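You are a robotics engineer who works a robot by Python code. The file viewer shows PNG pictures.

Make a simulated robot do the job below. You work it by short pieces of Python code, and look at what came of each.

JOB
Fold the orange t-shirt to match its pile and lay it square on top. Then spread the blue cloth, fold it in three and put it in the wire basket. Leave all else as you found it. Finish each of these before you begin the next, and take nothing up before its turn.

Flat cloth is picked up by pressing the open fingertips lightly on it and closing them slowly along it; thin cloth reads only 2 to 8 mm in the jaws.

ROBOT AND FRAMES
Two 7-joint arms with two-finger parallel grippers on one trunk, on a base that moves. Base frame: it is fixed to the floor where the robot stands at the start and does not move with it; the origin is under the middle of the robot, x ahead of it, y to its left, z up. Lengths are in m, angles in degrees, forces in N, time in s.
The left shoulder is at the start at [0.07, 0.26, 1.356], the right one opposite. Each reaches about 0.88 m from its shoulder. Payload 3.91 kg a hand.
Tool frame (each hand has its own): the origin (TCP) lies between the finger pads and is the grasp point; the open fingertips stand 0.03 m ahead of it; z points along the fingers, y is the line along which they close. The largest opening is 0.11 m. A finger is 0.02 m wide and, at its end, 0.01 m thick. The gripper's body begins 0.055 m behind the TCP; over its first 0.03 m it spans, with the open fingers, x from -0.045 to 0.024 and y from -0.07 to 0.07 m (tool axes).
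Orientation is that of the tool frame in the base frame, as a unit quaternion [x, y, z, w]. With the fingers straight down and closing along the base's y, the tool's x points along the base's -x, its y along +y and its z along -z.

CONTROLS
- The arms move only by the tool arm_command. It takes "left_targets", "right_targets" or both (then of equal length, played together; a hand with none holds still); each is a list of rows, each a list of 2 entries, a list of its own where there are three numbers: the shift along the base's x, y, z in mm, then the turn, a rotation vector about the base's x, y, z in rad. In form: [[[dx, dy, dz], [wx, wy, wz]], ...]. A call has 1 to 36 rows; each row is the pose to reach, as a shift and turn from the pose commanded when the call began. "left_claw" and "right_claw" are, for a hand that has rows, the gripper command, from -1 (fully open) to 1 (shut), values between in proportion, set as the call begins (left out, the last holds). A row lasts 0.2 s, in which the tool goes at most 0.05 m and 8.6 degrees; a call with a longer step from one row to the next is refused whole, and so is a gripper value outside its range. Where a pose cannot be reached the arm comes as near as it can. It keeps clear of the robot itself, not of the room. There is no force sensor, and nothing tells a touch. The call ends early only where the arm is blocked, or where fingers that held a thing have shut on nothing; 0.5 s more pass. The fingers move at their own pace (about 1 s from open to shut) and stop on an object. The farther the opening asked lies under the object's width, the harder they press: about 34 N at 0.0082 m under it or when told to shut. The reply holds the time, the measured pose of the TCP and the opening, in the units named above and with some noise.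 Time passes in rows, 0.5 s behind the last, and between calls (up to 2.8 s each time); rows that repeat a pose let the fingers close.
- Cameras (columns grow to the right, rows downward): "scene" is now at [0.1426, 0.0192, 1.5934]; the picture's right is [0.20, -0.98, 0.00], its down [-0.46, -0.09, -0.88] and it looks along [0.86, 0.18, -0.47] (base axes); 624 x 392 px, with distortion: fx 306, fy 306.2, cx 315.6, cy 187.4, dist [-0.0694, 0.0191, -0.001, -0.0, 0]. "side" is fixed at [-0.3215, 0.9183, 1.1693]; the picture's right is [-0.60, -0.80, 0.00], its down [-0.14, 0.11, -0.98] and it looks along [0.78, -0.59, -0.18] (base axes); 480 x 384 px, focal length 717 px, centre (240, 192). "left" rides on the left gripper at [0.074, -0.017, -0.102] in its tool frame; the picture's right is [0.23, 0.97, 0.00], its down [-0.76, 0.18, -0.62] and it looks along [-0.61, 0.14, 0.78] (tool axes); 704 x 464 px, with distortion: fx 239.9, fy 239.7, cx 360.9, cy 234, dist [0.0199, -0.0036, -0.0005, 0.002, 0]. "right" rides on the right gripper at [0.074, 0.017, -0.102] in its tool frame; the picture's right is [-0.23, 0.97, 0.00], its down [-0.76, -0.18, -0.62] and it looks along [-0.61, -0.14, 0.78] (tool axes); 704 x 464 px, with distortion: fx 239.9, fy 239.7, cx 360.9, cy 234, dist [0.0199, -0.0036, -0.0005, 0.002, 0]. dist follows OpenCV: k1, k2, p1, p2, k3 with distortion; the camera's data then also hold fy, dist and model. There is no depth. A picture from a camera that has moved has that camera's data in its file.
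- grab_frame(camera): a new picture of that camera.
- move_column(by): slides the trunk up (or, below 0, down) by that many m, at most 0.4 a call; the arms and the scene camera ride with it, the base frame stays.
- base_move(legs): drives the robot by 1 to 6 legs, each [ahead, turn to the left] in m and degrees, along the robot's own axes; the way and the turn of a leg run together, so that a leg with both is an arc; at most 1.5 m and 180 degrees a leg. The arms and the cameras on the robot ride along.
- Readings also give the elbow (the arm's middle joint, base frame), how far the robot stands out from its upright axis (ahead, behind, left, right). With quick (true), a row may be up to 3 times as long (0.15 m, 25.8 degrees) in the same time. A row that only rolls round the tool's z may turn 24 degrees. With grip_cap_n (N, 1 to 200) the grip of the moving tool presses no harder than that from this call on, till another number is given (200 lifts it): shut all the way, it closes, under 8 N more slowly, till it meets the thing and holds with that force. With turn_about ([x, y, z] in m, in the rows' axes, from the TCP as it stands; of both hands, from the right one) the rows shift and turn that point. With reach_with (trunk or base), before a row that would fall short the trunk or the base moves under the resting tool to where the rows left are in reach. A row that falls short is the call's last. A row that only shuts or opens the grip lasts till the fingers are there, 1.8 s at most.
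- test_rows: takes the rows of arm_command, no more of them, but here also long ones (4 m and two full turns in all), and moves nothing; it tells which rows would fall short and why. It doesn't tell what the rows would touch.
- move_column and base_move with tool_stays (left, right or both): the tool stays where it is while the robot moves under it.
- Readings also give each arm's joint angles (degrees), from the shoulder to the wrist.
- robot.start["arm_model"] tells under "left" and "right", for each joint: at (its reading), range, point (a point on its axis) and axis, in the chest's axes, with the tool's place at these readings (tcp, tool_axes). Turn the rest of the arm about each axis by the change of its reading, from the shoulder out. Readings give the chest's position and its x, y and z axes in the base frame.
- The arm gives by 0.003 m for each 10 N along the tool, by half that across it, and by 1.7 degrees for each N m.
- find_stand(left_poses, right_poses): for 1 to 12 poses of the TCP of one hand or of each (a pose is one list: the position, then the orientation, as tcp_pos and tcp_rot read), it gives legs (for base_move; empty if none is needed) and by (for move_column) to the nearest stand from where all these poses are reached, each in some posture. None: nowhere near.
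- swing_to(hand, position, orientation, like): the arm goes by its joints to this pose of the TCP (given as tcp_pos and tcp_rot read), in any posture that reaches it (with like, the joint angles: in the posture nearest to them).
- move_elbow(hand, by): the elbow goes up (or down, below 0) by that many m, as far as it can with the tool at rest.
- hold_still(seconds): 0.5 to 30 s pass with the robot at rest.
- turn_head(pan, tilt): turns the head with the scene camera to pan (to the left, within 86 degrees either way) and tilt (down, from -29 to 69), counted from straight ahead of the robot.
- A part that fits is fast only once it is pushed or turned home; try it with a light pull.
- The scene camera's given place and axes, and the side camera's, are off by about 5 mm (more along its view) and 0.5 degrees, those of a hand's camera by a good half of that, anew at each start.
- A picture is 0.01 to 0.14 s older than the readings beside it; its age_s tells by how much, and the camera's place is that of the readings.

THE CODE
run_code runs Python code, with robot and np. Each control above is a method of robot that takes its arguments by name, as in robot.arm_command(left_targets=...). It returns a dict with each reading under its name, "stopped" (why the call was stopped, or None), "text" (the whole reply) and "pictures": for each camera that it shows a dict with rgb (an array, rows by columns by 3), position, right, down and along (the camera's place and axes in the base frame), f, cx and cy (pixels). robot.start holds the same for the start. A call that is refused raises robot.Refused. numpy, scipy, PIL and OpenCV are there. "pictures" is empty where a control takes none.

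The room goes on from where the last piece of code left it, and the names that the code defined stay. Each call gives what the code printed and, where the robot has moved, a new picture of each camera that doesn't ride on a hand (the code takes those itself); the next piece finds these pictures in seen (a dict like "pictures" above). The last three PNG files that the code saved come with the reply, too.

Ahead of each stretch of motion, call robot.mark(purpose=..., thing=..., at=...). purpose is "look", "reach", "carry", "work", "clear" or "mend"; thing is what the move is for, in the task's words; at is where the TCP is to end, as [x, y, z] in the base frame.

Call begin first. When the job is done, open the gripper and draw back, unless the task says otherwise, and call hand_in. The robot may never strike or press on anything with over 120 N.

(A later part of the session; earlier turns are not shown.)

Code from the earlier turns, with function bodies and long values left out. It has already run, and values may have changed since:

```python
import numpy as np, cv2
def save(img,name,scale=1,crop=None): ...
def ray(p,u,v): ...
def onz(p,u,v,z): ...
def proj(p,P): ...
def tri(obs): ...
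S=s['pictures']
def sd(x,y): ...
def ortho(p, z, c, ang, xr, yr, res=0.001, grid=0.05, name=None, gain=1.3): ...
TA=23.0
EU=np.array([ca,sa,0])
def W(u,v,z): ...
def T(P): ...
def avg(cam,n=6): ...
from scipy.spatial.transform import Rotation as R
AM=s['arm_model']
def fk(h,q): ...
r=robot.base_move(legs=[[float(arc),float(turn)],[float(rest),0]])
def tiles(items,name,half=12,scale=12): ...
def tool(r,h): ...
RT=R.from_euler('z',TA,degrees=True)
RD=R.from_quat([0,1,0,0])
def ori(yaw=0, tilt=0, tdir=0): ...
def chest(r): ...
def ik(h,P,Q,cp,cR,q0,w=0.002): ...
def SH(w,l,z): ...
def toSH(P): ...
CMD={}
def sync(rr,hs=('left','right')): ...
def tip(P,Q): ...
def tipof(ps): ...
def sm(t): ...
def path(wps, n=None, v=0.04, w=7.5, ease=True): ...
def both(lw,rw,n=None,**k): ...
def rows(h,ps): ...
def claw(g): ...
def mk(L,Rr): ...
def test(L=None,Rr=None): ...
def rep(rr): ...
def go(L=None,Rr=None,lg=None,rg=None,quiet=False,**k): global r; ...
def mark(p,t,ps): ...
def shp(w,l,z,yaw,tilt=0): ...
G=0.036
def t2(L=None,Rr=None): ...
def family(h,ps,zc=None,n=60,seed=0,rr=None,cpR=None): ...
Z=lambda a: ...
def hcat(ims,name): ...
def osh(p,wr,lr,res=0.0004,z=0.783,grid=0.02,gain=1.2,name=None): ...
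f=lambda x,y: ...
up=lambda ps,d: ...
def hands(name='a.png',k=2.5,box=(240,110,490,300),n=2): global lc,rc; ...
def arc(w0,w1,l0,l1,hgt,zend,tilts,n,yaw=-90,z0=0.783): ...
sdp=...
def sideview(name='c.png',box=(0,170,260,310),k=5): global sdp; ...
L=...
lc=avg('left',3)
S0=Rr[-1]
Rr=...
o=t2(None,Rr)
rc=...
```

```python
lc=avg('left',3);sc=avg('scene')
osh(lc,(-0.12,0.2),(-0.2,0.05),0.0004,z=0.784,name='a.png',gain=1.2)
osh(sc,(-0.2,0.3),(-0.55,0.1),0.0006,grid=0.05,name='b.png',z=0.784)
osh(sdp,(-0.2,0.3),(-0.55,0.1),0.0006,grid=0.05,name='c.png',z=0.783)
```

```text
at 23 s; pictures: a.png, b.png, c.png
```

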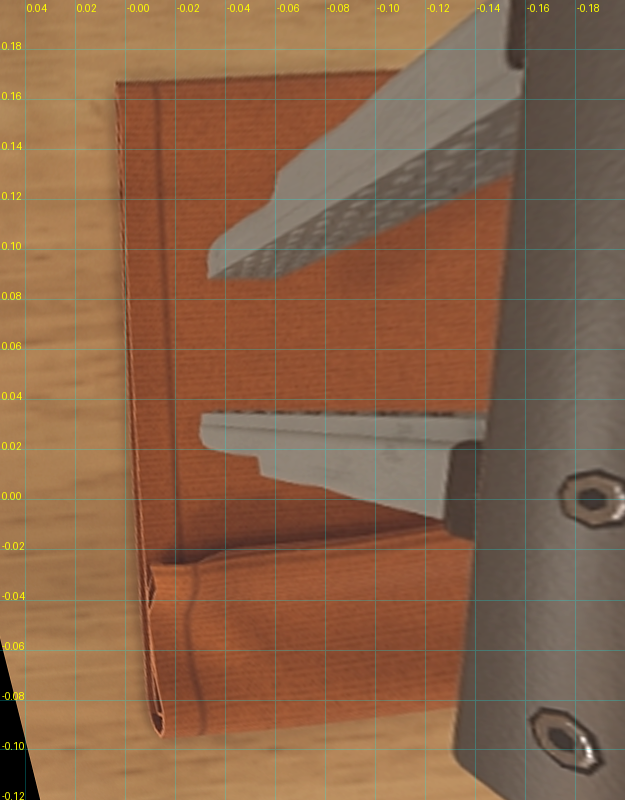

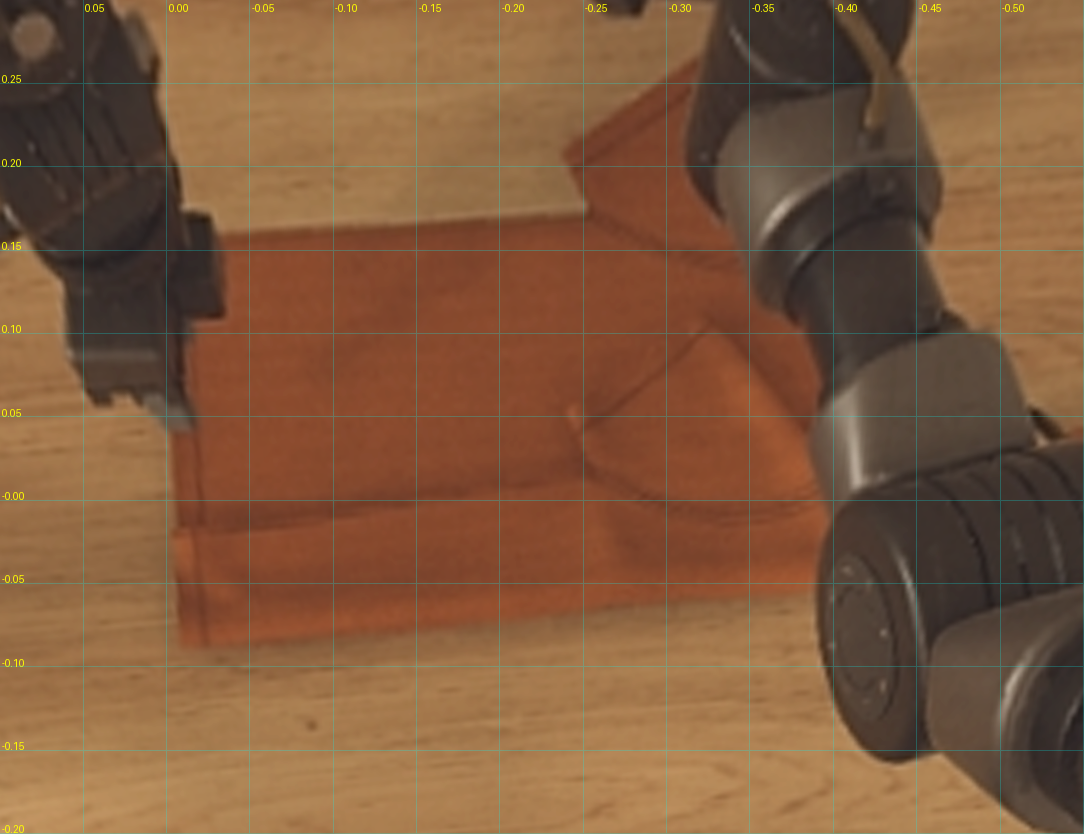

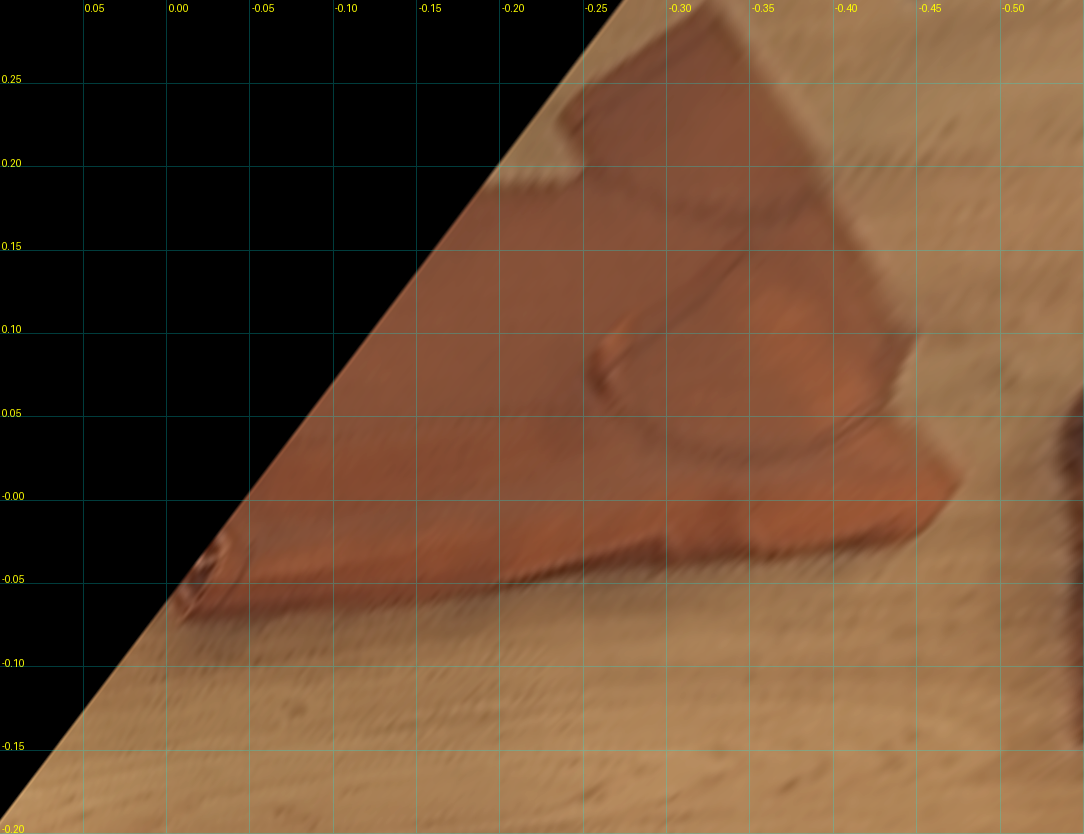

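```python
SO=T(SH(0.0,-0.006,0))[:2];SA=-1.5;sang=np.radians(SA)
SW=np.array([np.cos(sang),np.sin(sang)]);SL=np.array([-np.sin(sang),np.cos(sang)]);SOW=SH(0,0,0)[:2]
cp,cR=chest(r)
for zc in (1.3,1.27,1.24):
    q=r['right_joint angles'];out=[]
    for w,z,t in [(0.23,0.78,0),(0.19,0.85,10),(0.1,0.885,25),(0.0,0.80,45)]:
        q,ep,er,J=ik('right',*shp(w,-0.33,z,-90,t),np.r_[(cp+0.06*EU)[:2],zc],cR,q);out.append((q.round().astype(int).tolist(),round(ep),T(J[3]).round(2).tolist()))
    print(zc,out)
mark('reach','orange t-shirt',shp(0.225,-0.33,0.82,-90))
r=robot.base_move(legs=[[0.06,0]]);sync(r);rep(r)
r=robot.move_column(by=-0.085,tool_stays='both');sync(r);rep(r)
x,y,h=r['robot x, y, heading']; print(T([x,y,0]),h-TA)
```

```text
1.3 [([51, -9, -2, 28, 19, -79, 81], 0, [0.2, 0.4, 1.09]), ([33, -3, -16, 75, 23, -99, 84], 0, [0.12, 0.37, 1.0]), ([18, 10, -31, 110, 24, -100, 100], 0, [0.03, 0.29, 0.95]), ([-7, 12, -42, 115, 53, -55, 80], 0, [-0.14, 0.28, 0.93])]
1.27 [([49, -8, -5, 37, 24, -86, 77], 0, [0.19, 0.4, 1.05]), ([35, -1, -19, 78, 28, -104, 82], 0, [0.13, 0.36, 0.98]), ([22, 12, -34, 113, 27, -106, 100], 0, [0.05, 0.28, 0.93]), ([-7, 8, -41, 120, 63, -58, 66], 0, [-0.13, 0.3, 0.89])]
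1.24 [([49, -8, -9, 44, 27, -93, 76], 0, [0.19, 0.39, 1.02]), ([37, 0, -21, 81, 30, -109, 83], 0, [0.14, 0.35, 0.96]), ([25, 12, -34, 116, 27, -111, 101], 0, [0.07, 0.27, 0.91]), ([71, 23, -147, 125, 60, -90, 172], 5, [0.22, 0.21, 1.1])]
left tipT [0.3812 0.7401 0.8291] err mm [0. 0. 0.] deg 0.0 grip 0.0362 q [77.6, 10.6, -120.6, 70.9, -52.7, -5.7, 58.3] elbT [0.25 0.9  1.26]
right tipT [0.4659 0.4172 0.8241] err mm [0. 0. 0.] deg 0.0 grip 0.013 q [34.6, -8.3, -8.0, 56.3, 30.4, -80.8, 75.3] elbT [0.13 0.4  1.07]
t 25.0 chest z 1.3558 stopped None
left tipT [0.3795 0.7397 0.8301] err mm [0. 0. 0.] deg 0.0 grip 0.0362 q [86.4, 14.0, -116.8, 82.6, -60.1, -4.4, 64.6] elbT [0.26 0.92 1.24]
right tipT [0.4648 0.4171 0.8259] err mm [0. 0. 0.] deg 0.0 grip 0.013 q [36.6, -3.4, -18.3, 69.7, 36.6, -97.7, 76.2] elbT [0.14 0.37 0.99]
t 26.9 chest z 1.2725 stopped None
[-0.18378934  0.5981633   0.        ] 0.1999999999999993
at 27 s; pictures: scene, side
```

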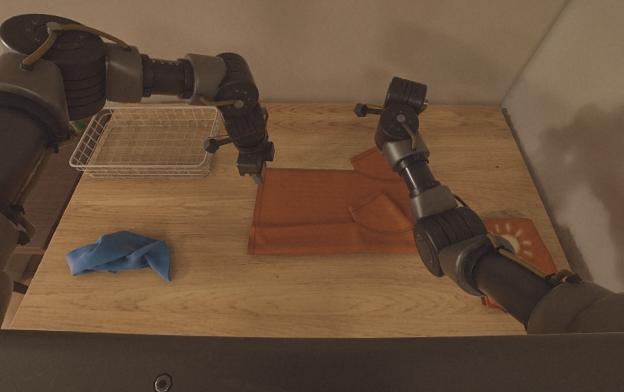

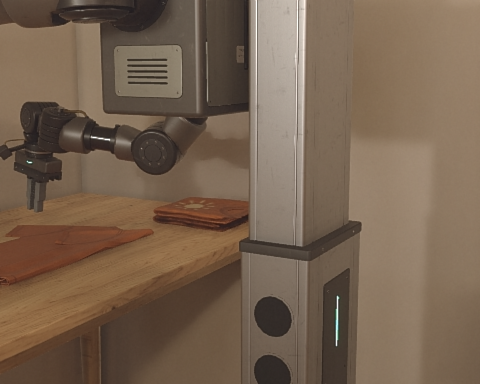

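```python
lc=avg('left',3);rc=avg('right',3);sc=avg('scene')
hcat([osh(lc,(-0.12,0.3),(-0.15,0.05),0.0005,z=0.784,gain=1.1),osh(rc,(-0.12,0.3),(-0.47,-0.2),0.0005,z=0.784,gain=1.3)],'a.png')
osh(sc,(-0.2,0.3),(-0.55,0.1),0.0006,grid=0.05,name='b.png',z=0.784)
```

```text
at 27 s; pictures: a.png, b.png
```

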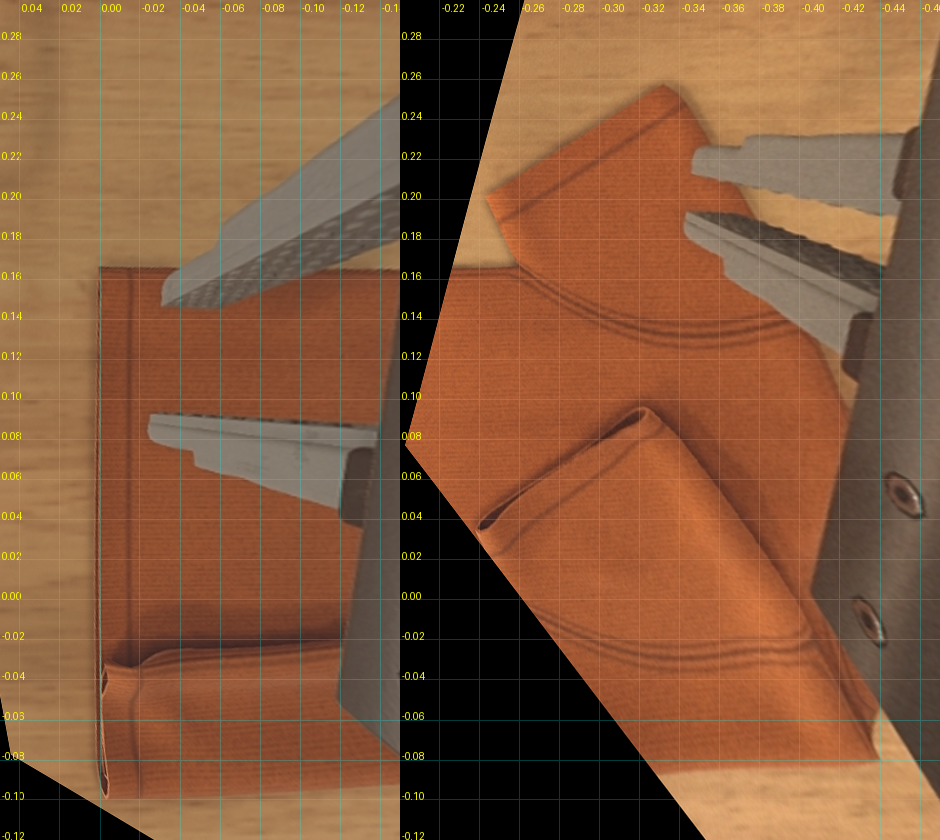

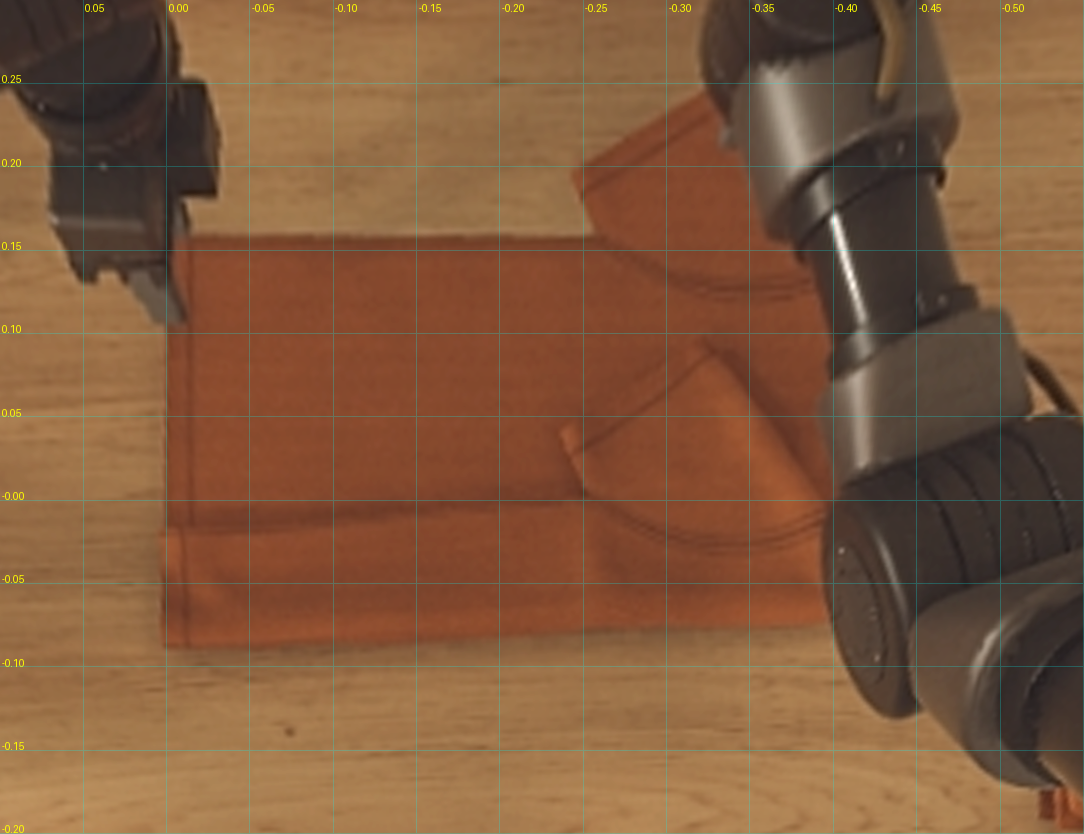

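```python
G=0.032
LG=shp(0.143,-0.018,0.780,-90);RG=shp(0.231,-0.330,0.780,-90)
L,Rr=both([CMD['left'],up(LG,0.02),LG],[CMD['right'],up(RG,0.02),RG],n=5)
L2=shp(0.143-0.013,-0.018,0.780,-90);R2=shp(0.231-0.013,-0.330,0.780,-90)
FL=arc(0.130,0.055,-0.018,-0.018,0.026,0.799,[0,8,20,32,40],14)
FR=arc(0.218,-0.004,-0.330,-0.330,0.09,0.806,[0,12,24,34,40],14)
o=t2(L+[L2]+FL,Rr+[R2]+FR)
if 'every row' in o['text']:
    mark('reach','orange t-shirt',RG)
    go(L,Rr,lg=G,rg=G)
    hands()
```

```text
every row is in reach
left tipT [0.4127 0.7346 0.7822] err mm [-0.2  0.8  2.2] deg 0.1 grip 0.0322 q [80.2, 5.5, -119.4, 57.2, -59.0, 7.5, 54.6] elbT [0.26 0.87 1.19]
right tipT [0.4928 0.4197 0.7824] err mm [-0.1  0.1  2.4] deg 0.4 grip 0.0319 q [49.7, -8.7, -4.7, 35.8, 25.6, -85.3, 75.9] elbT [0.19 0.4  1.06]
t 28.4 chest z 1.2728 stopped None
at 28 s; pictures: scene, side, a.png
```

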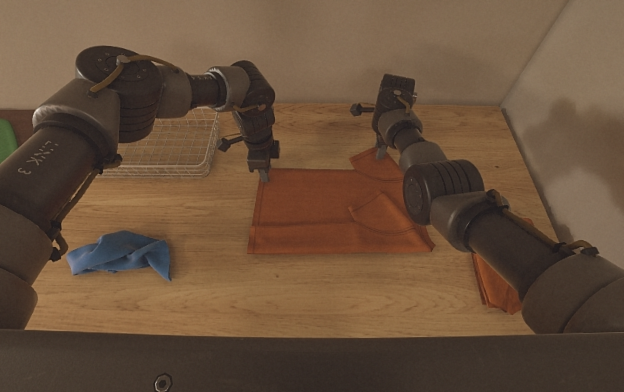

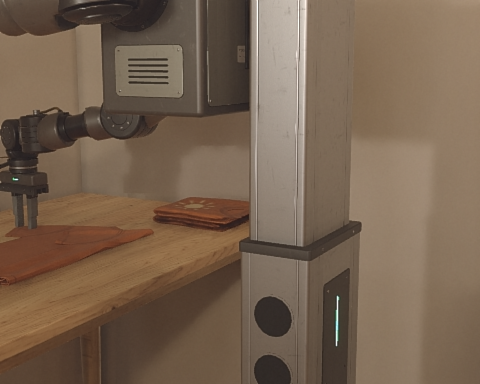

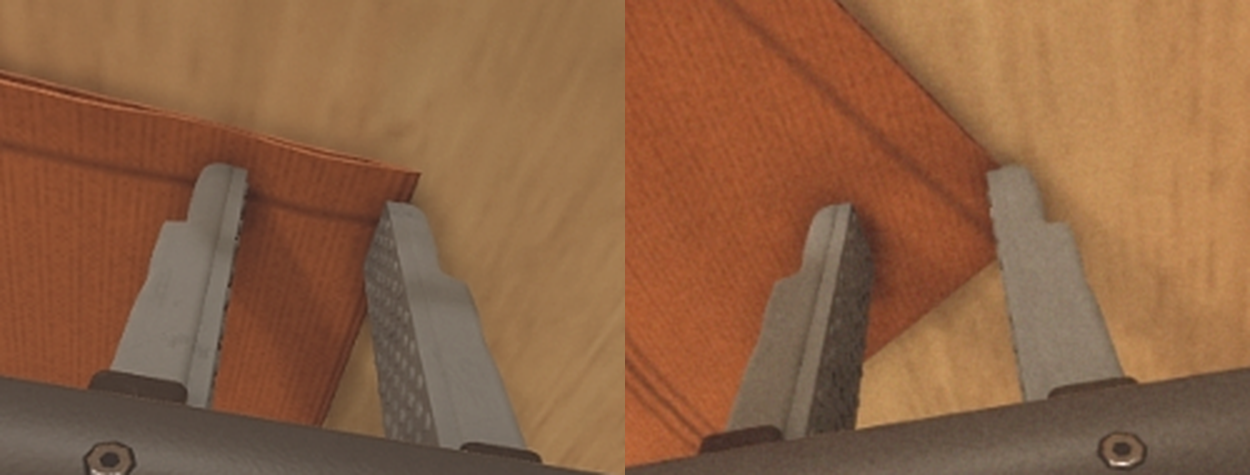

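```python
mark('work','orange t-shirt',FR[-1])
go(path([LG,L2],4,ease=False)+[L2],path([RG,R2],4,ease=False)+[R2],lg=0,rg=0,grip_cap_n=7)
hands('c.png')
if 0.002<r['left_grip_width']<0.012 and 0.002<r['right_grip_width']<0.012:
    go(FL,FR,grip_cap_n=15)
    hands(k=1.5,box=(150,0,600,330))
    sc=avg('scene');osh(sc,(-0.2,0.3),(-0.55,0.1),0.0006,grid=0.05,name='b.png',z=0.786)
```

```text
left tipT [0.3996 0.7342 0.7823] err mm [-0.4 -0.   2.3] deg 0.1 grip 0.007 q [80.3, 7.1, -118.4, 62.0, -59.5, 4.8, 56.9] elbT [0.26 0.88 1.19]
right tipT [0.4798 0.4207 0.7825] err mm [0.  0.7 2.5] deg 0.2 grip 0.0113 q [46.5, -8.4, -7.1, 42.1, 28.3, -89.1, 74.3] elbT [0.18 0.4  1.04]
t 30.1 chest z 1.2725 stopped None
left tipT [0.3252 0.7362 0.7987] err mm [ 0.2  0.1 -0.2] deg 0.2 grip 0.0046 q [76.9, 15.2, -125.8, 109.4, -54.4, -64.1, 88.0] elbT [0.24 0.93 1.17]
right tipT [0.2568 0.4249 0.8052] err mm [-1.  -0.9 -0.7] deg 0.3 grip 0.0029 q [55.6, 34.3, -121.5, 123.0, 35.8, -85.9, 171.2] elbT [0.15 0.15 1.07]
t 34.4 chest z 1.2715 stopped None
at 34 s; pictures: scene, side, c.png, a.png, b.png
```

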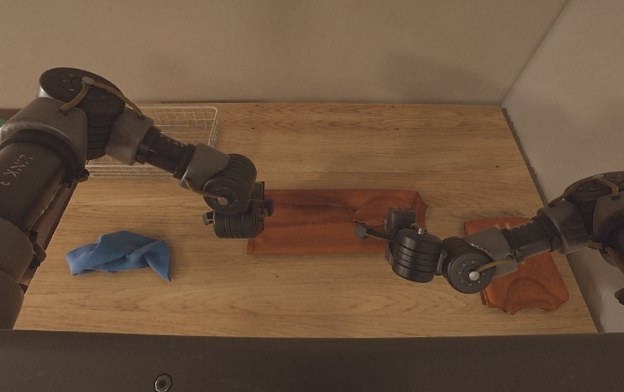

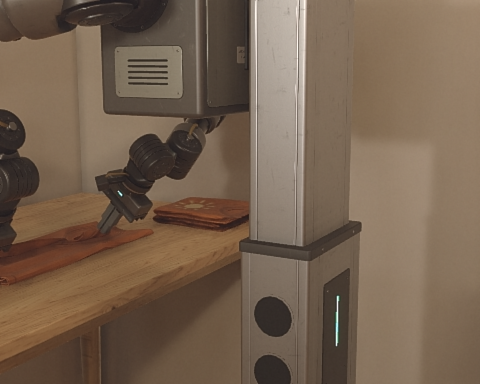

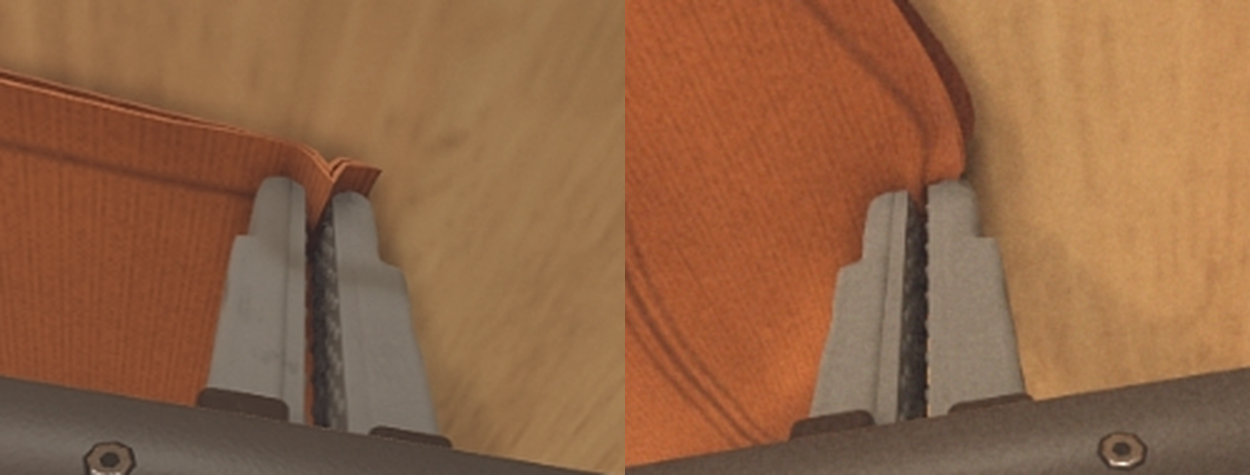

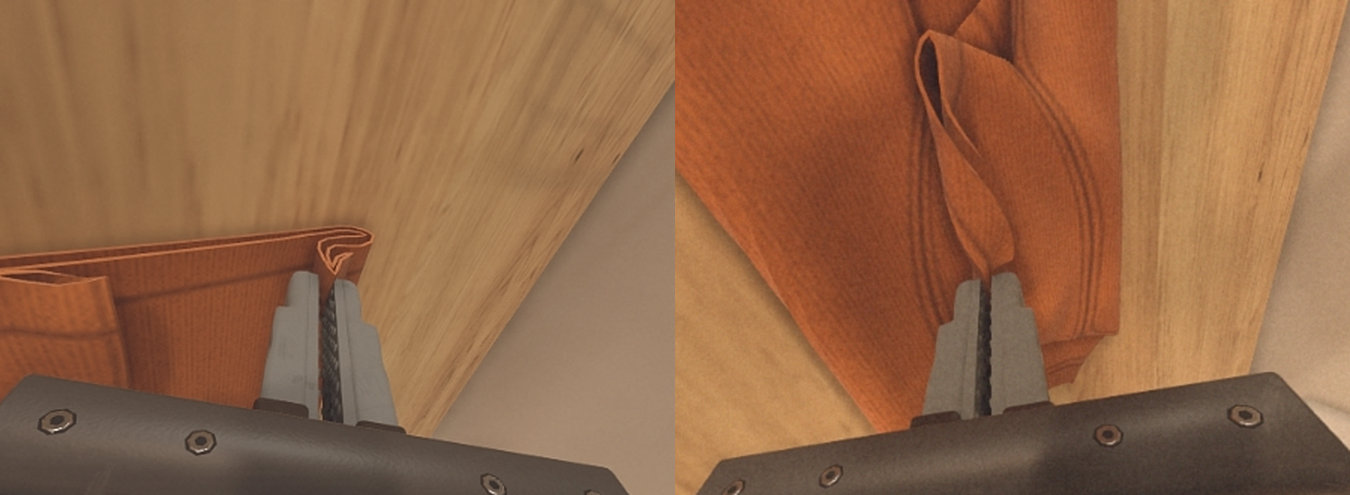

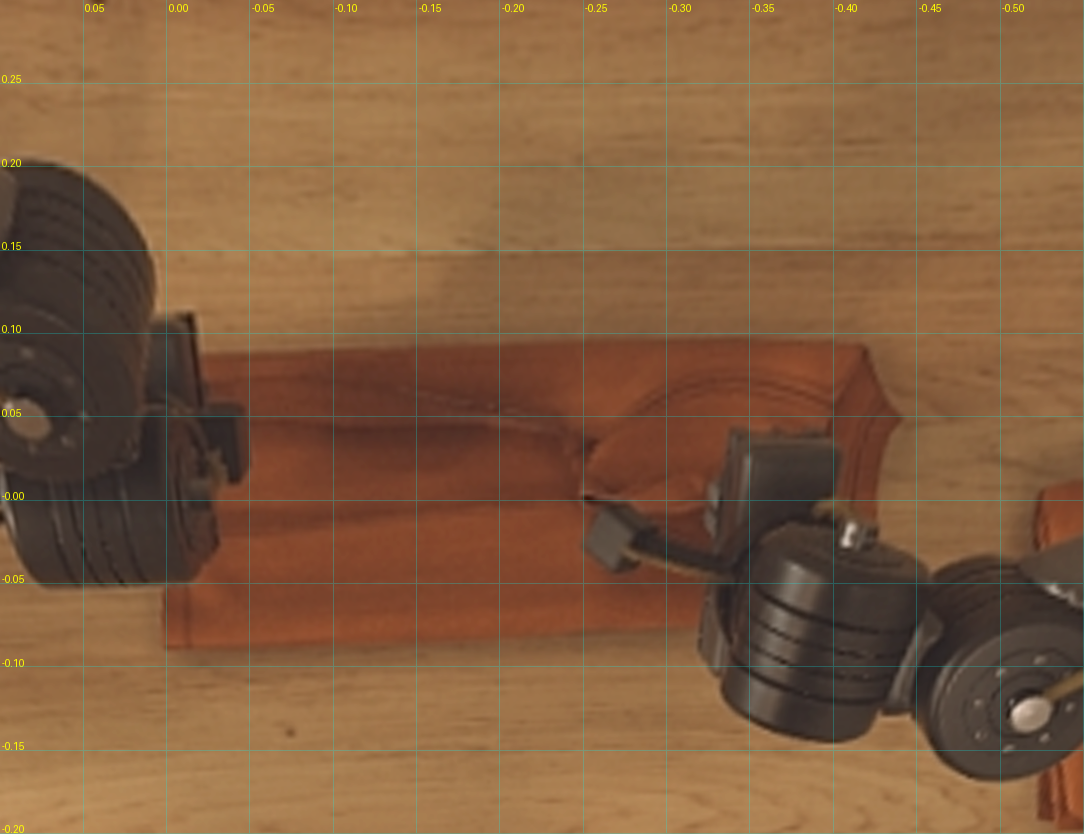

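```python
L=[shp(0.053,-0.018,0.799,-90,39)]
L+=path([L[0],shp(0.025,-0.018,0.797,-90,26),shp(-0.01,-0.018,0.800,-90,14),shp(-0.035,-0.018,0.835,-90,5)],8)
Rr=[shp(-0.006,-0.33,0.805,-90,39)]
Rr+=path([Rr[0],shp(-0.035,-0.33,0.802,-90,26),shp(-0.075,-0.33,0.803,-90,14),shp(-0.10,-0.33,0.84,-90,8)],8)
o=t2(L,Rr)
if 'every row' in o['text']:
    mark('clear','orange t-shirt',Rr[-1])
    go(L,Rr,lg=0.02,rg=0.02,grip_cap_n=200)
    hands(k=1.3,box=(100,0,620,330))
    sc=avg('scene');osh(sc,(-0.2,0.3),(-0.55,0.1),0.0006,grid=0.05,name='b.png',z=0.786)
    sideview()
```

```text
right hand would fall short: row 9 (row 9: joint 6 at its end (1 is at the shoulder); short by 0.019 m and 2.0 degrees; another posture of the arm reaches the last pose; with reach_with the robot looks for a place from which the rows are in reach)
at 34 s; pictures: scene, side
```

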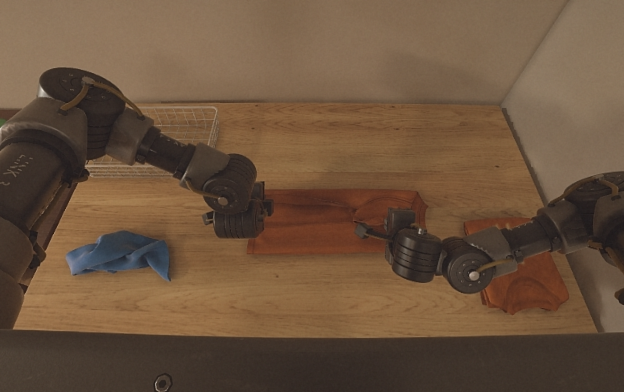

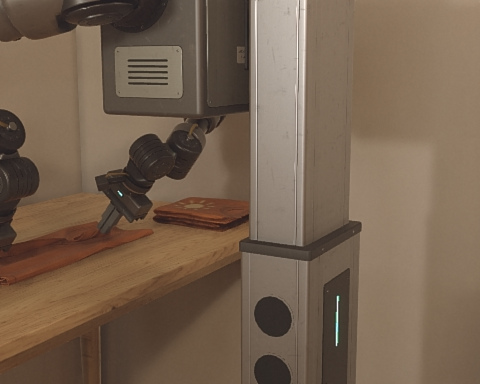

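```python
Rr=[shp(-0.006,-0.33,0.805,-90,39)]
Rr+=path([Rr[0],shp(-0.035,-0.33,0.802,-90,27),shp(-0.075,-0.33,0.803,-90,17),shp(-0.10,-0.33,0.83,-90,17)],8)
o=t2(L,Rr)
if 'every row' in o['text']:
    mark('clear','orange t-shirt',Rr[-1])
    go(L,Rr,lg=0.02,rg=0.02,grip_cap_n=200)
    hands(k=1.3,box=(100,0,620,330))
    sc=avg('scene');osh(sc,(-0.2,0.3),(-0.55,0.1),0.0006,grid=0.05,name='b.png',z=0.786)
    sideview()
```

```text
every row is in reach
left tipT [0.2356 0.739  0.8343] err mm [ 0.5  0.7 -0.7] deg 0.3 grip 0.0194 q [85.1, 18.2, -116.0, 115.7, -66.8, -20.9, 93.6] elbT [0.25 0.95 1.23]
right tipT [0.1624 0.4278 0.829 ] err mm [ 0.4 -0.5 -1. ] deg 0.1 grip 0.02 q [26.1, 34.5, -82.8, 135.7, 46.1, -108.1, 130.8] elbT [0.04 0.15 0.98]
t 36.9 chest z 1.27 stopped None
at 37 s; pictures: scene, side, a.png, b.png, c.png
```

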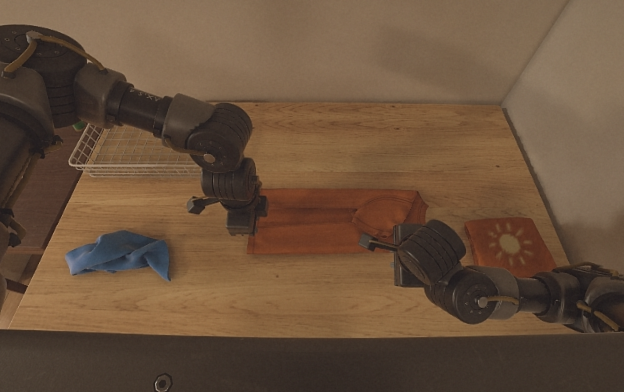

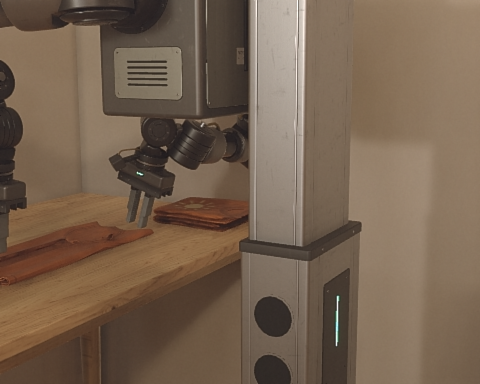

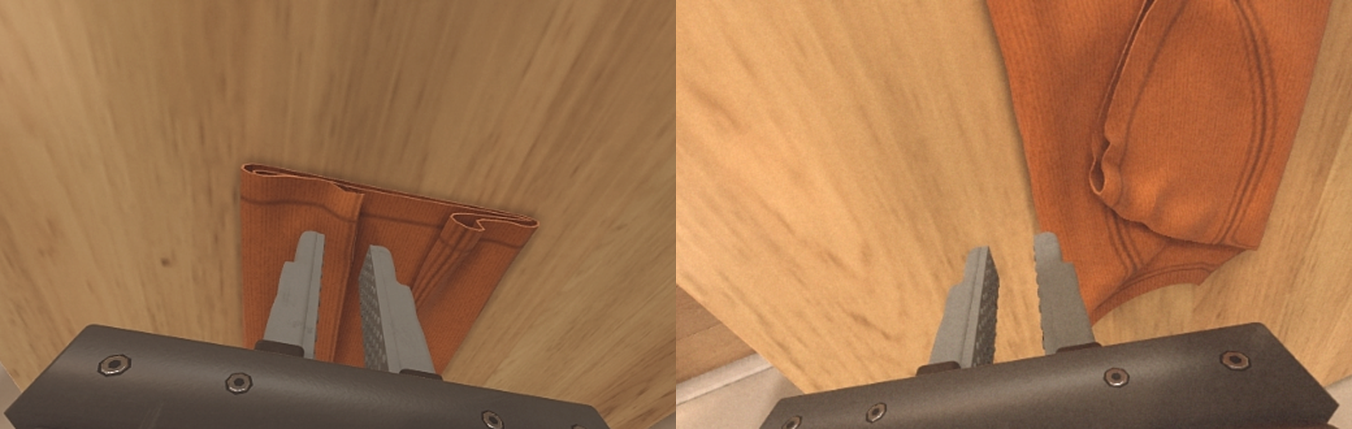

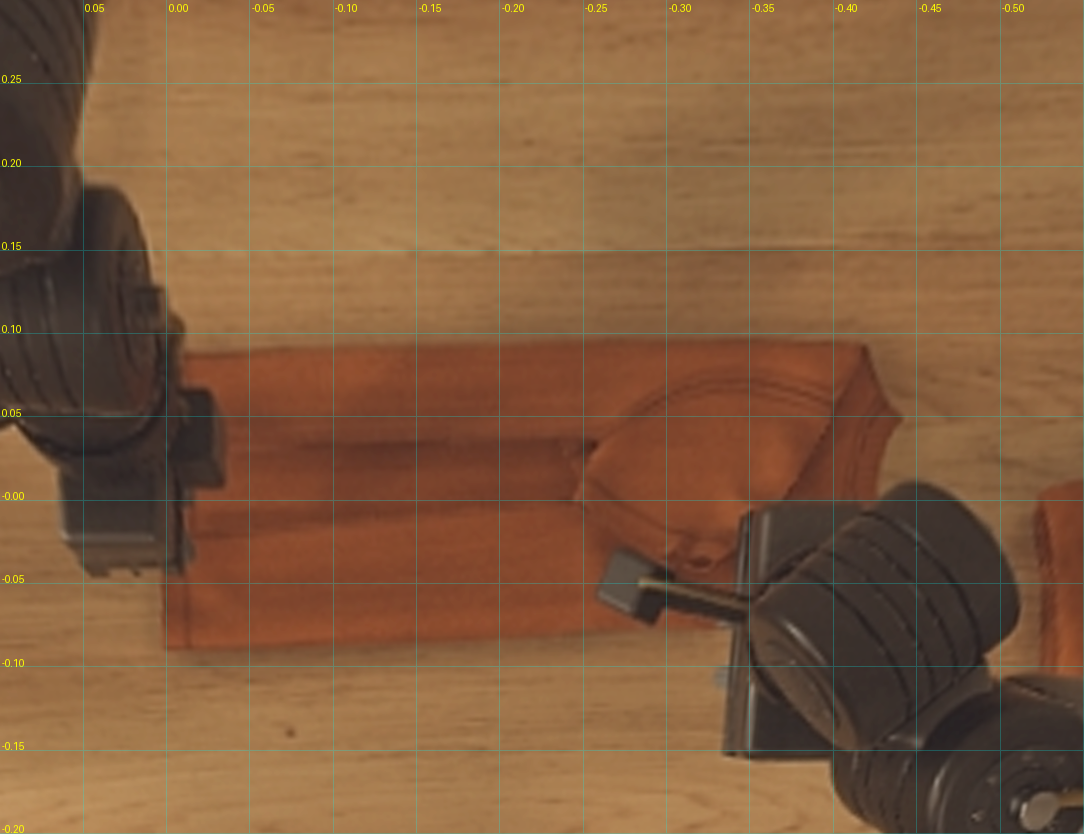

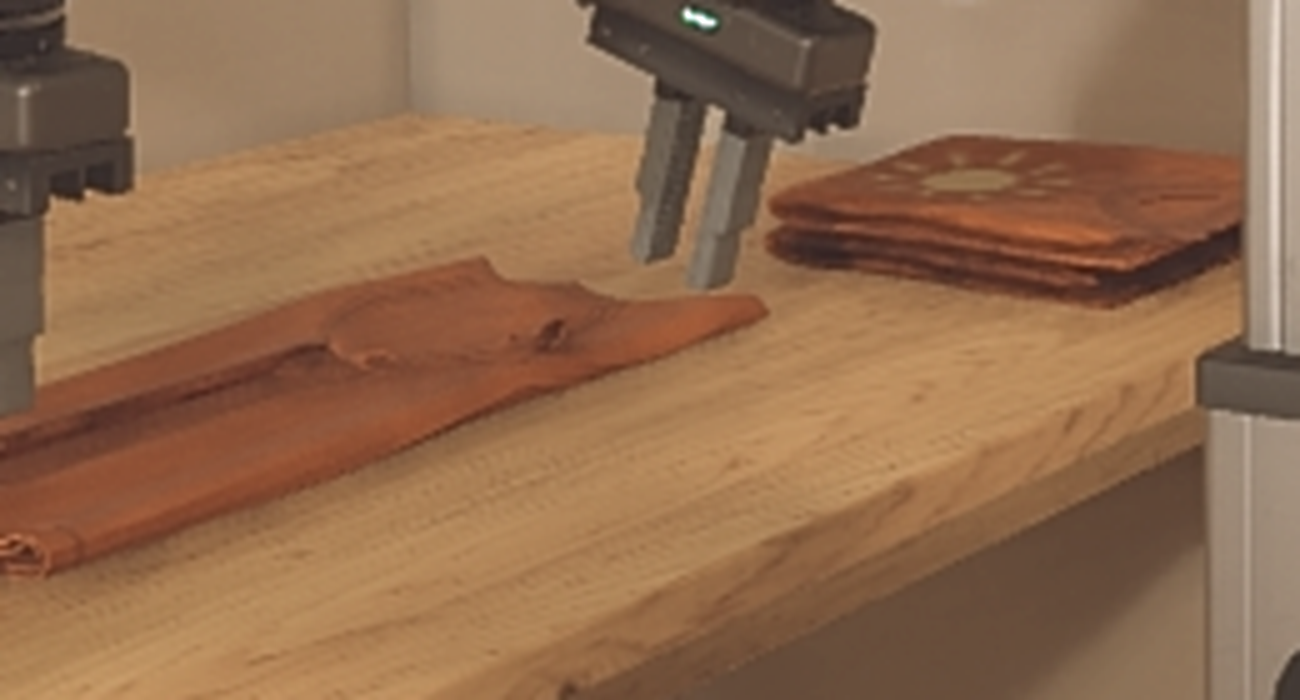

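```python
lc=avg('left',3);rc=avg('right',3)
save(np.clip(lc['rgb']*1.3,0,255).astype(np.uint8),'a.png',5,(270,105,530,290))
hcat([osh(lc,(-0.12,0.12),(-0.15,0.05),0.0004,z=0.787,gain=1.1),osh(rc,(-0.12,0.12),(-0.49,-0.2),0.0004,z=0.785,gain=1.3)],'b.png')
# wall: foot line seen from the scene camera at the start
for uv in [(318,175),(345,215),(375,262)]: pass
p=S['right']
print([T(onz(p,*uv,0.0)).round(3) for uv in [(135,2),(352,217),(395,262)]])
p=S['left']
print([T(onz(p,*uv,0.0)).round(3) for uv in [(72,2),(185,178)]])
```

```text
[array([-0.953, -0.043,  0.   ]), array([0.06 , 0.012, 0.   ]), array([0.47 , 0.022, 0.   ])]
[array([-0.58 , -0.057,  0.   ]), array([ 0.058, -0.081,  0.   ])]
at 37 s; pictures: a.png, b.png
```

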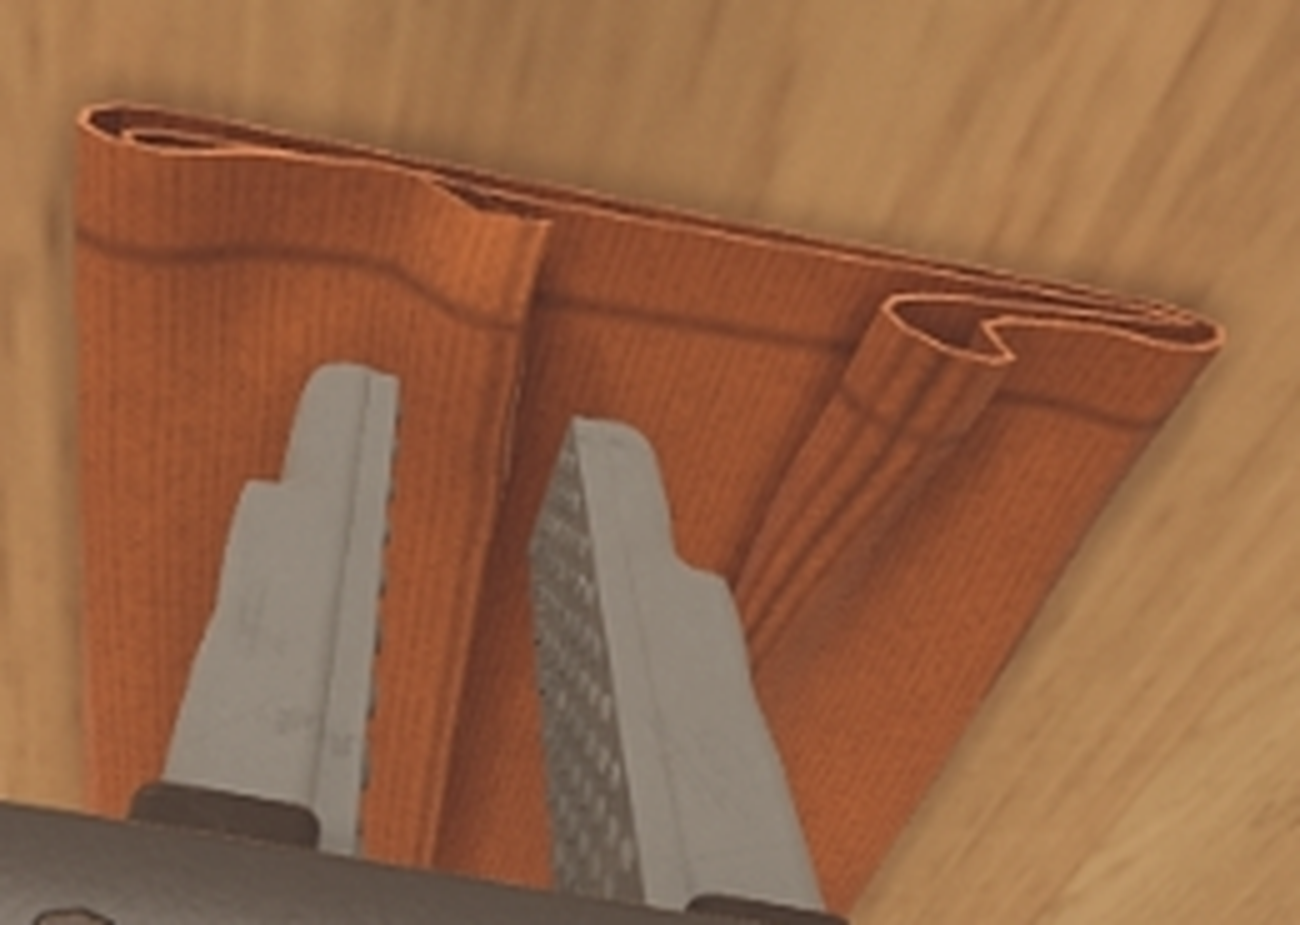

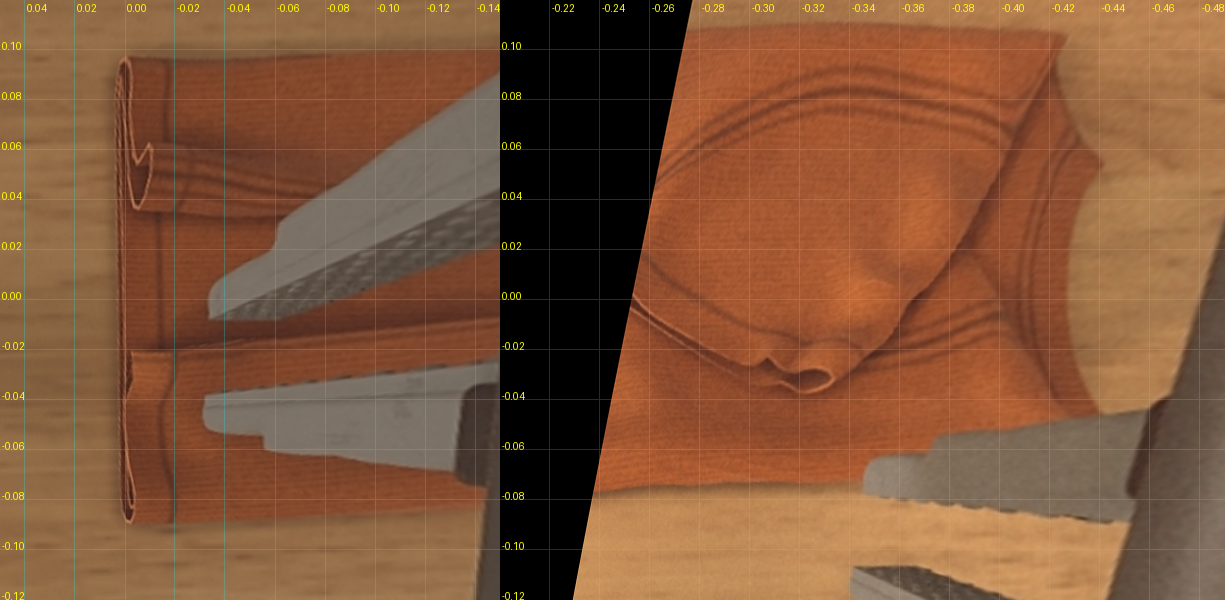

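```python
def ori2(yaw,tilt=0,lean=0,head=0):
    # lean>0: hand body leans to +v ; tilt>0: fingers point to +u ; head turns the whole about z
    return RT*R.from_euler('z',head,degrees=True)*R.from_euler('y',-tilt,degrees=True)*R.from_euler('x',-lean,degrees=True)*R.from_euler('z',yaw,degrees=True)*RD
def tp(u,v,z,yaw,tilt=0,lean=0,head=0): return tip(W(u,v,z),ori2(yaw,tilt,lean,head))
print((RT.inv()*ori2(-90,30,20)).apply([0,0,1]))
# strip pose: centre c (table), angle a of the w axis
C0=T(SH(0.008,-0.22,0))[:2];A0=SA+1.5;C1=np.array([0.256,0.50]);A1=90
def strip(x,w,l,z):
    c=C0+(C1-C0)*x;a=A0+(A1-A0)*x;ar=np.radians(a)
    q=c+w*np.array([np.cos(ar),np.sin(ar)])+l*np.array([-np.sin(ar),np.cos(ar)])
    return tp(q[0],q[1],z,-90+a)
print(C0,A0)
xs=[0,.25,.5,.75,1]
TL=[strip(0,0,.15,.82)]+[strip(x,0,.15,.783) for x in xs]+[strip(1,0,.15,.83)]
TR=[strip(0,0,-.145,.82)]+[strip(x,0,-.145,.783) for x in xs]+[strip(1,0,-.145,.83)]
o=t2(TL,TR)
HL=[tp(.455,.565,.82,-90,0,22),tp(.455,.565,.783,-90,0,22),tp(.40,.565,.89,-90,12,22),tp(.26,.565,.95,-90,28,22),tp(.13,.565,.90,-90,38,22),tp(.075,.565,.81,-90,40,22),tp(.03,.565,.81,-90,25,22),tp(.05,.565,.783,-90,0,22),tp(.12,.565,.93,-90,15,22),tp(.24,.565,1.02,-90,30,22)]
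HR=[tp(*T(tipof(a))[:1],.445,T(tipof(a))[2],-90,t,-3) for a,t in zip(HL,[0,0,12,28,38,40,25,0,15,30])]
o=t2(TL+HL,TR+HR)
o=t2(TL+HL,None);o=t2(None,TR+HR)
```

```text
[ 0.46984631 -0.34202014 -0.81379768]
[0.2727467  0.53538615] 0.0
left hand would fall short: row 5, 6, 7 (row 5: joint 5, 7 at its end (1 is at the shoulder); short by 0.012 m and 4.0 degrees; the last pose is in reach with the trunk moved by -0.2 m; with reach_with the robot looks for a place from which the rows are in reach)
right hand would fall short: row 1 (row 1: joint 6 at its end (1 is at the shoulder); short by 0.08 m and 11.0 degrees; another posture of the arm reaches the last pose; with reach_with the robot looks for a place from which the rows are in reach)
left hand would fall short: row 5, 6, 7, 8, 12, 13, 14, 15 (row 5: joint 5, 7 at its end (1 is at the shoulder); short by 0.012 m and 4.0 degrees; another posture of the arm reaches the last pose; with reach_with the robot looks for a place from which the rows are in reach)
right hand would fall short: row 1, 11, 12, 13, 14, 15, 16, 17 (row 1: joint 6 at its end (1 is at the shoulder); short by 0.08 m and 11.0 degrees; the last pose is in reach with the trunk moved by 0.05 m; with reach_with the robot looks for a place from which the rows are in reach)
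left hand would fall short: row 5, 6, 7, 8, 12, 13, 14, 15 (row 5: joint 5, 7 at its end (1 is at the shoulder); short by 0.012 m and 4.0 degrees; another posture of the arm reaches the last pose; with reach_with the robot looks for a place from which the rows are in reach)
right hand would fall short: row 1, 11, 12, 13, 14, 15, 16, 17 (row 1: joint 6 at its end (1 is at the shoulder); short by 0.08 m and 11.0 degrees; the last pose is in reach with the trunk moved by 0.05 m; with reach_with the robot looks for a place from which the rows are in reach)
at 37 s; pictures: scene, side
```

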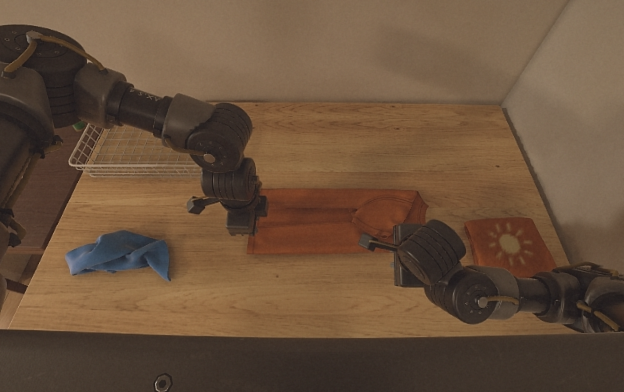

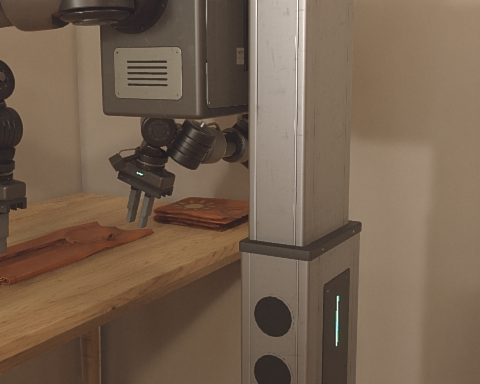

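```python
ZA={}
for h in AM:
    m=AM[h];Rm=np.eye(3);ax=[]
    for i in range(7):
        a=np.array(m['axis'][i]);a/=np.linalg.norm(a);ax.append(Rm@a);Rm=Rm@R.from_rotvec(a*np.radians(-m['at'][i])).as_matrix()
    ZA[h]=np.round(ax);print(h,ZA[h].tolist())
def rot(a,q):
    return R.from_rotvec(np.outer(np.atleast_1d(q),a))
def boxd(P,lo,hi): return np.linalg.norm(np.maximum(0,np.maximum(lo-P,P-hi)),axis=-1)
def manifold(h,ps,base,zc,step=3):
    # base=(u,v,heading) in table axes. returns q (deg), elbow (table), clearance to chest, joint margin
    sy=1 if h=='left' else -1;A=ZA[h];lo,hi=np.array(AM[h]['range']).T
    cp=W(base[0],base[1],zc);cR=R.from_euler('z',TA+base[2],degrees=True)
    P=cR.inv().apply(ps[0]-cp)-[0.07,sy*0.26,0];Q=cR.inv()*ps[1]
    G=Q*RD.inv();E=np.array([0.031,0,-0.378]);J5=np.array([0,0,-0.6105]);J6=np.array([0,0,-0.688])
    st=G.inv().apply(-P)+[0,0,-0.878]
    q7=np.radians(np.arange(-171,172,step));q6=np.radians(np.arange(-115,115.1,2.5))
    a7,a6=np.meshgrid(q7,q6,indexing='ij')
    def ev(b7,b6):
        s6=rot(A[6],b7).apply(st);s5=rot(A[5],b6).apply(s6-J6)+J6-J5
        b5=np.arctan2(s5[:,1],s5[:,2])*A[4][0];s4=rot(A[4],b5).apply(s5)+J5
        return np.linalg.norm(s4-E,axis=1)-np.linalg.norm(E),b5,s4
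    f=ev(a7.ravel(),a6.ravel())[0].reshape(a7.shape)
    i,j=np.nonzero(f[:,:-1]*f[:,1:]<0);t=f[i,j]/(f[i,j]-f[i,j+1]);b7=q7[i];b6=q6[j]+t*(q6[1]-q6[0])
    i,j=np.nonzero(f[:-1]*f[1:]<0);t=f[i,j]/(f[i,j]-f[i+1,j]);b7=np.r_[b7,q7[i]+t*(q7[1]-q7[0])];b6=np.r_[b6,q6[j]]
    if len(b7)==0: return np.zeros((0,7)),np.zeros((0,3)),np.zeros(0),np.zeros(0)
    _,b5,s4=ev(b7,b6);d=s4-E
    b4=(np.arctan2(-E[0],-E[2])-np.arctan2(d[:,0],d[:,2]))*A[3][1];b4=(b4+np.pi)%(2*np.pi)-np.pi
    Rs=G*(rot(A[3],b4)*rot(A[4],b5)*rot(A[5],b6)*rot(A[6],b7)).inv()
    e=Rs.as_euler('YXZ');q=np.degrees(np.c_[e[:,0]*A[0][1],e[:,1]*A[1][0],e[:,2]*A[2][2],b4,b5,b6,b7])
    sh=np.array([0.07,sy*0.26,0]);El=Rs.apply(E)+sh;Wr=El+(Rs*rot(A[3],b4)).apply(J5-E)
    mg=np.minimum(q-lo,hi-q).min(1);blo,bhi=np.array([-0.035,-0.16,-0.175]),np.array([0.16,0.16,0.1])
    cl=np.min([boxd(sh+(El-sh)*t,blo,bhi) for t in(.35,.5,.7,1)]+[boxd(El+(Wr-El)*t,blo,bhi) for t in (.33,.66,1)],0)-0.052
    cam=P+sh+Q.apply([0.074,-sy*0.017,-0.102]);cc=np.min([np.linalg.norm(El+(Wr-El)*t-cam,axis=1) for t in(.6,.8,1)],0)-0.085
    cl=np.minimum(cl,cc)
    Et=np.array([T(x) for x in cR.apply(El)+cp]);ok=mg>0
    return q[ok],Et[ok],cl[ok],mg[ok]
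def summ(h,ps,base,zc):
    q,E,cl,mg=manifold(h,ps,base,zc);ok=cl>0
    if not ok.any(): return 'none'
    q,E,cl,mg=q[ok],E[ok],cl[ok],mg[ok];s=''
    for nm,m in(('dn',q[:,2]>-85),('out',q[:,2]<=-85)):
        if m.any(): k=np.argmax(np.where(m,np.minimum(mg,cl*1000),-1));s+=' %s m%d c%d %s vmin%.2f;'%(nm,mg[k],cl[k]*1000,q[k].round().astype(int).tolist(),E[m,1].min())
    return s
B=(-0.184,0.598,0)
q,E,cl,mg=manifold('right',CMD['right'],B,1.27);k=np.argmin(np.abs(q-r['right_joint angles']).sum(1));print(q[k].round(),E[k],cl[k])
q,E,cl,mg=manifold('left',CMD['left'],B,1.27);k=np.argmin(np.abs(q-r['left_joint angles']).sum(1));print(q[k].round(),E[k],cl[k])
for zc in(1.27,1.33):
    print('z',zc)
    for a,b in zip(TR[:6:1],range(6)): print(' TR',b,summ('right',a,B,zc))
    for i in(1,2,3,4,5,7,9): print(' HR',i,summ('right',HR[i],B,zc))
    for i in(1,2,3,4,5,7,9): print(' HL',i,summ('left',HL[i],B,zc))
```

```text
left [[0.0, -1.0, -0.0], [1.0, -0.0, 0.0], [-0.0, -0.0, 1.0], [-0.0, -1.0, -0.0], [1.0, -0.0, 0.0], [-0.0, -1.0, -0.0], [-0.0, -0.0, 1.0]]
right [[0.0, -1.0, -0.0], [-1.0, 0.0, -0.0], [0.0, 0.0, -1.0], [-0.0, -1.0, -0.0], [-1.0, 0.0, -0.0], [-0.0, -1.0, -0.0], [0.0, 0.0, -1.0]]
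Traceback (most recent call last):
  File "code35", line 47, in <module>
    q,E,cl,mg=manifold('right',CMD['right'],B,1.27);k=np.argmin(np.abs(q-r['right_joint angles']).sum(1));print(q[k].round(),E[k],cl[k])
                                                      ~~~~~~~~~^^^^^^^^^^^^^^^^^^^^^^^^^^^^^^^^^^^^^^^^^^
ValueError: attempt to get argmin of an empty sequence
at 37 s; pictures: none, as the robot has not moved
```

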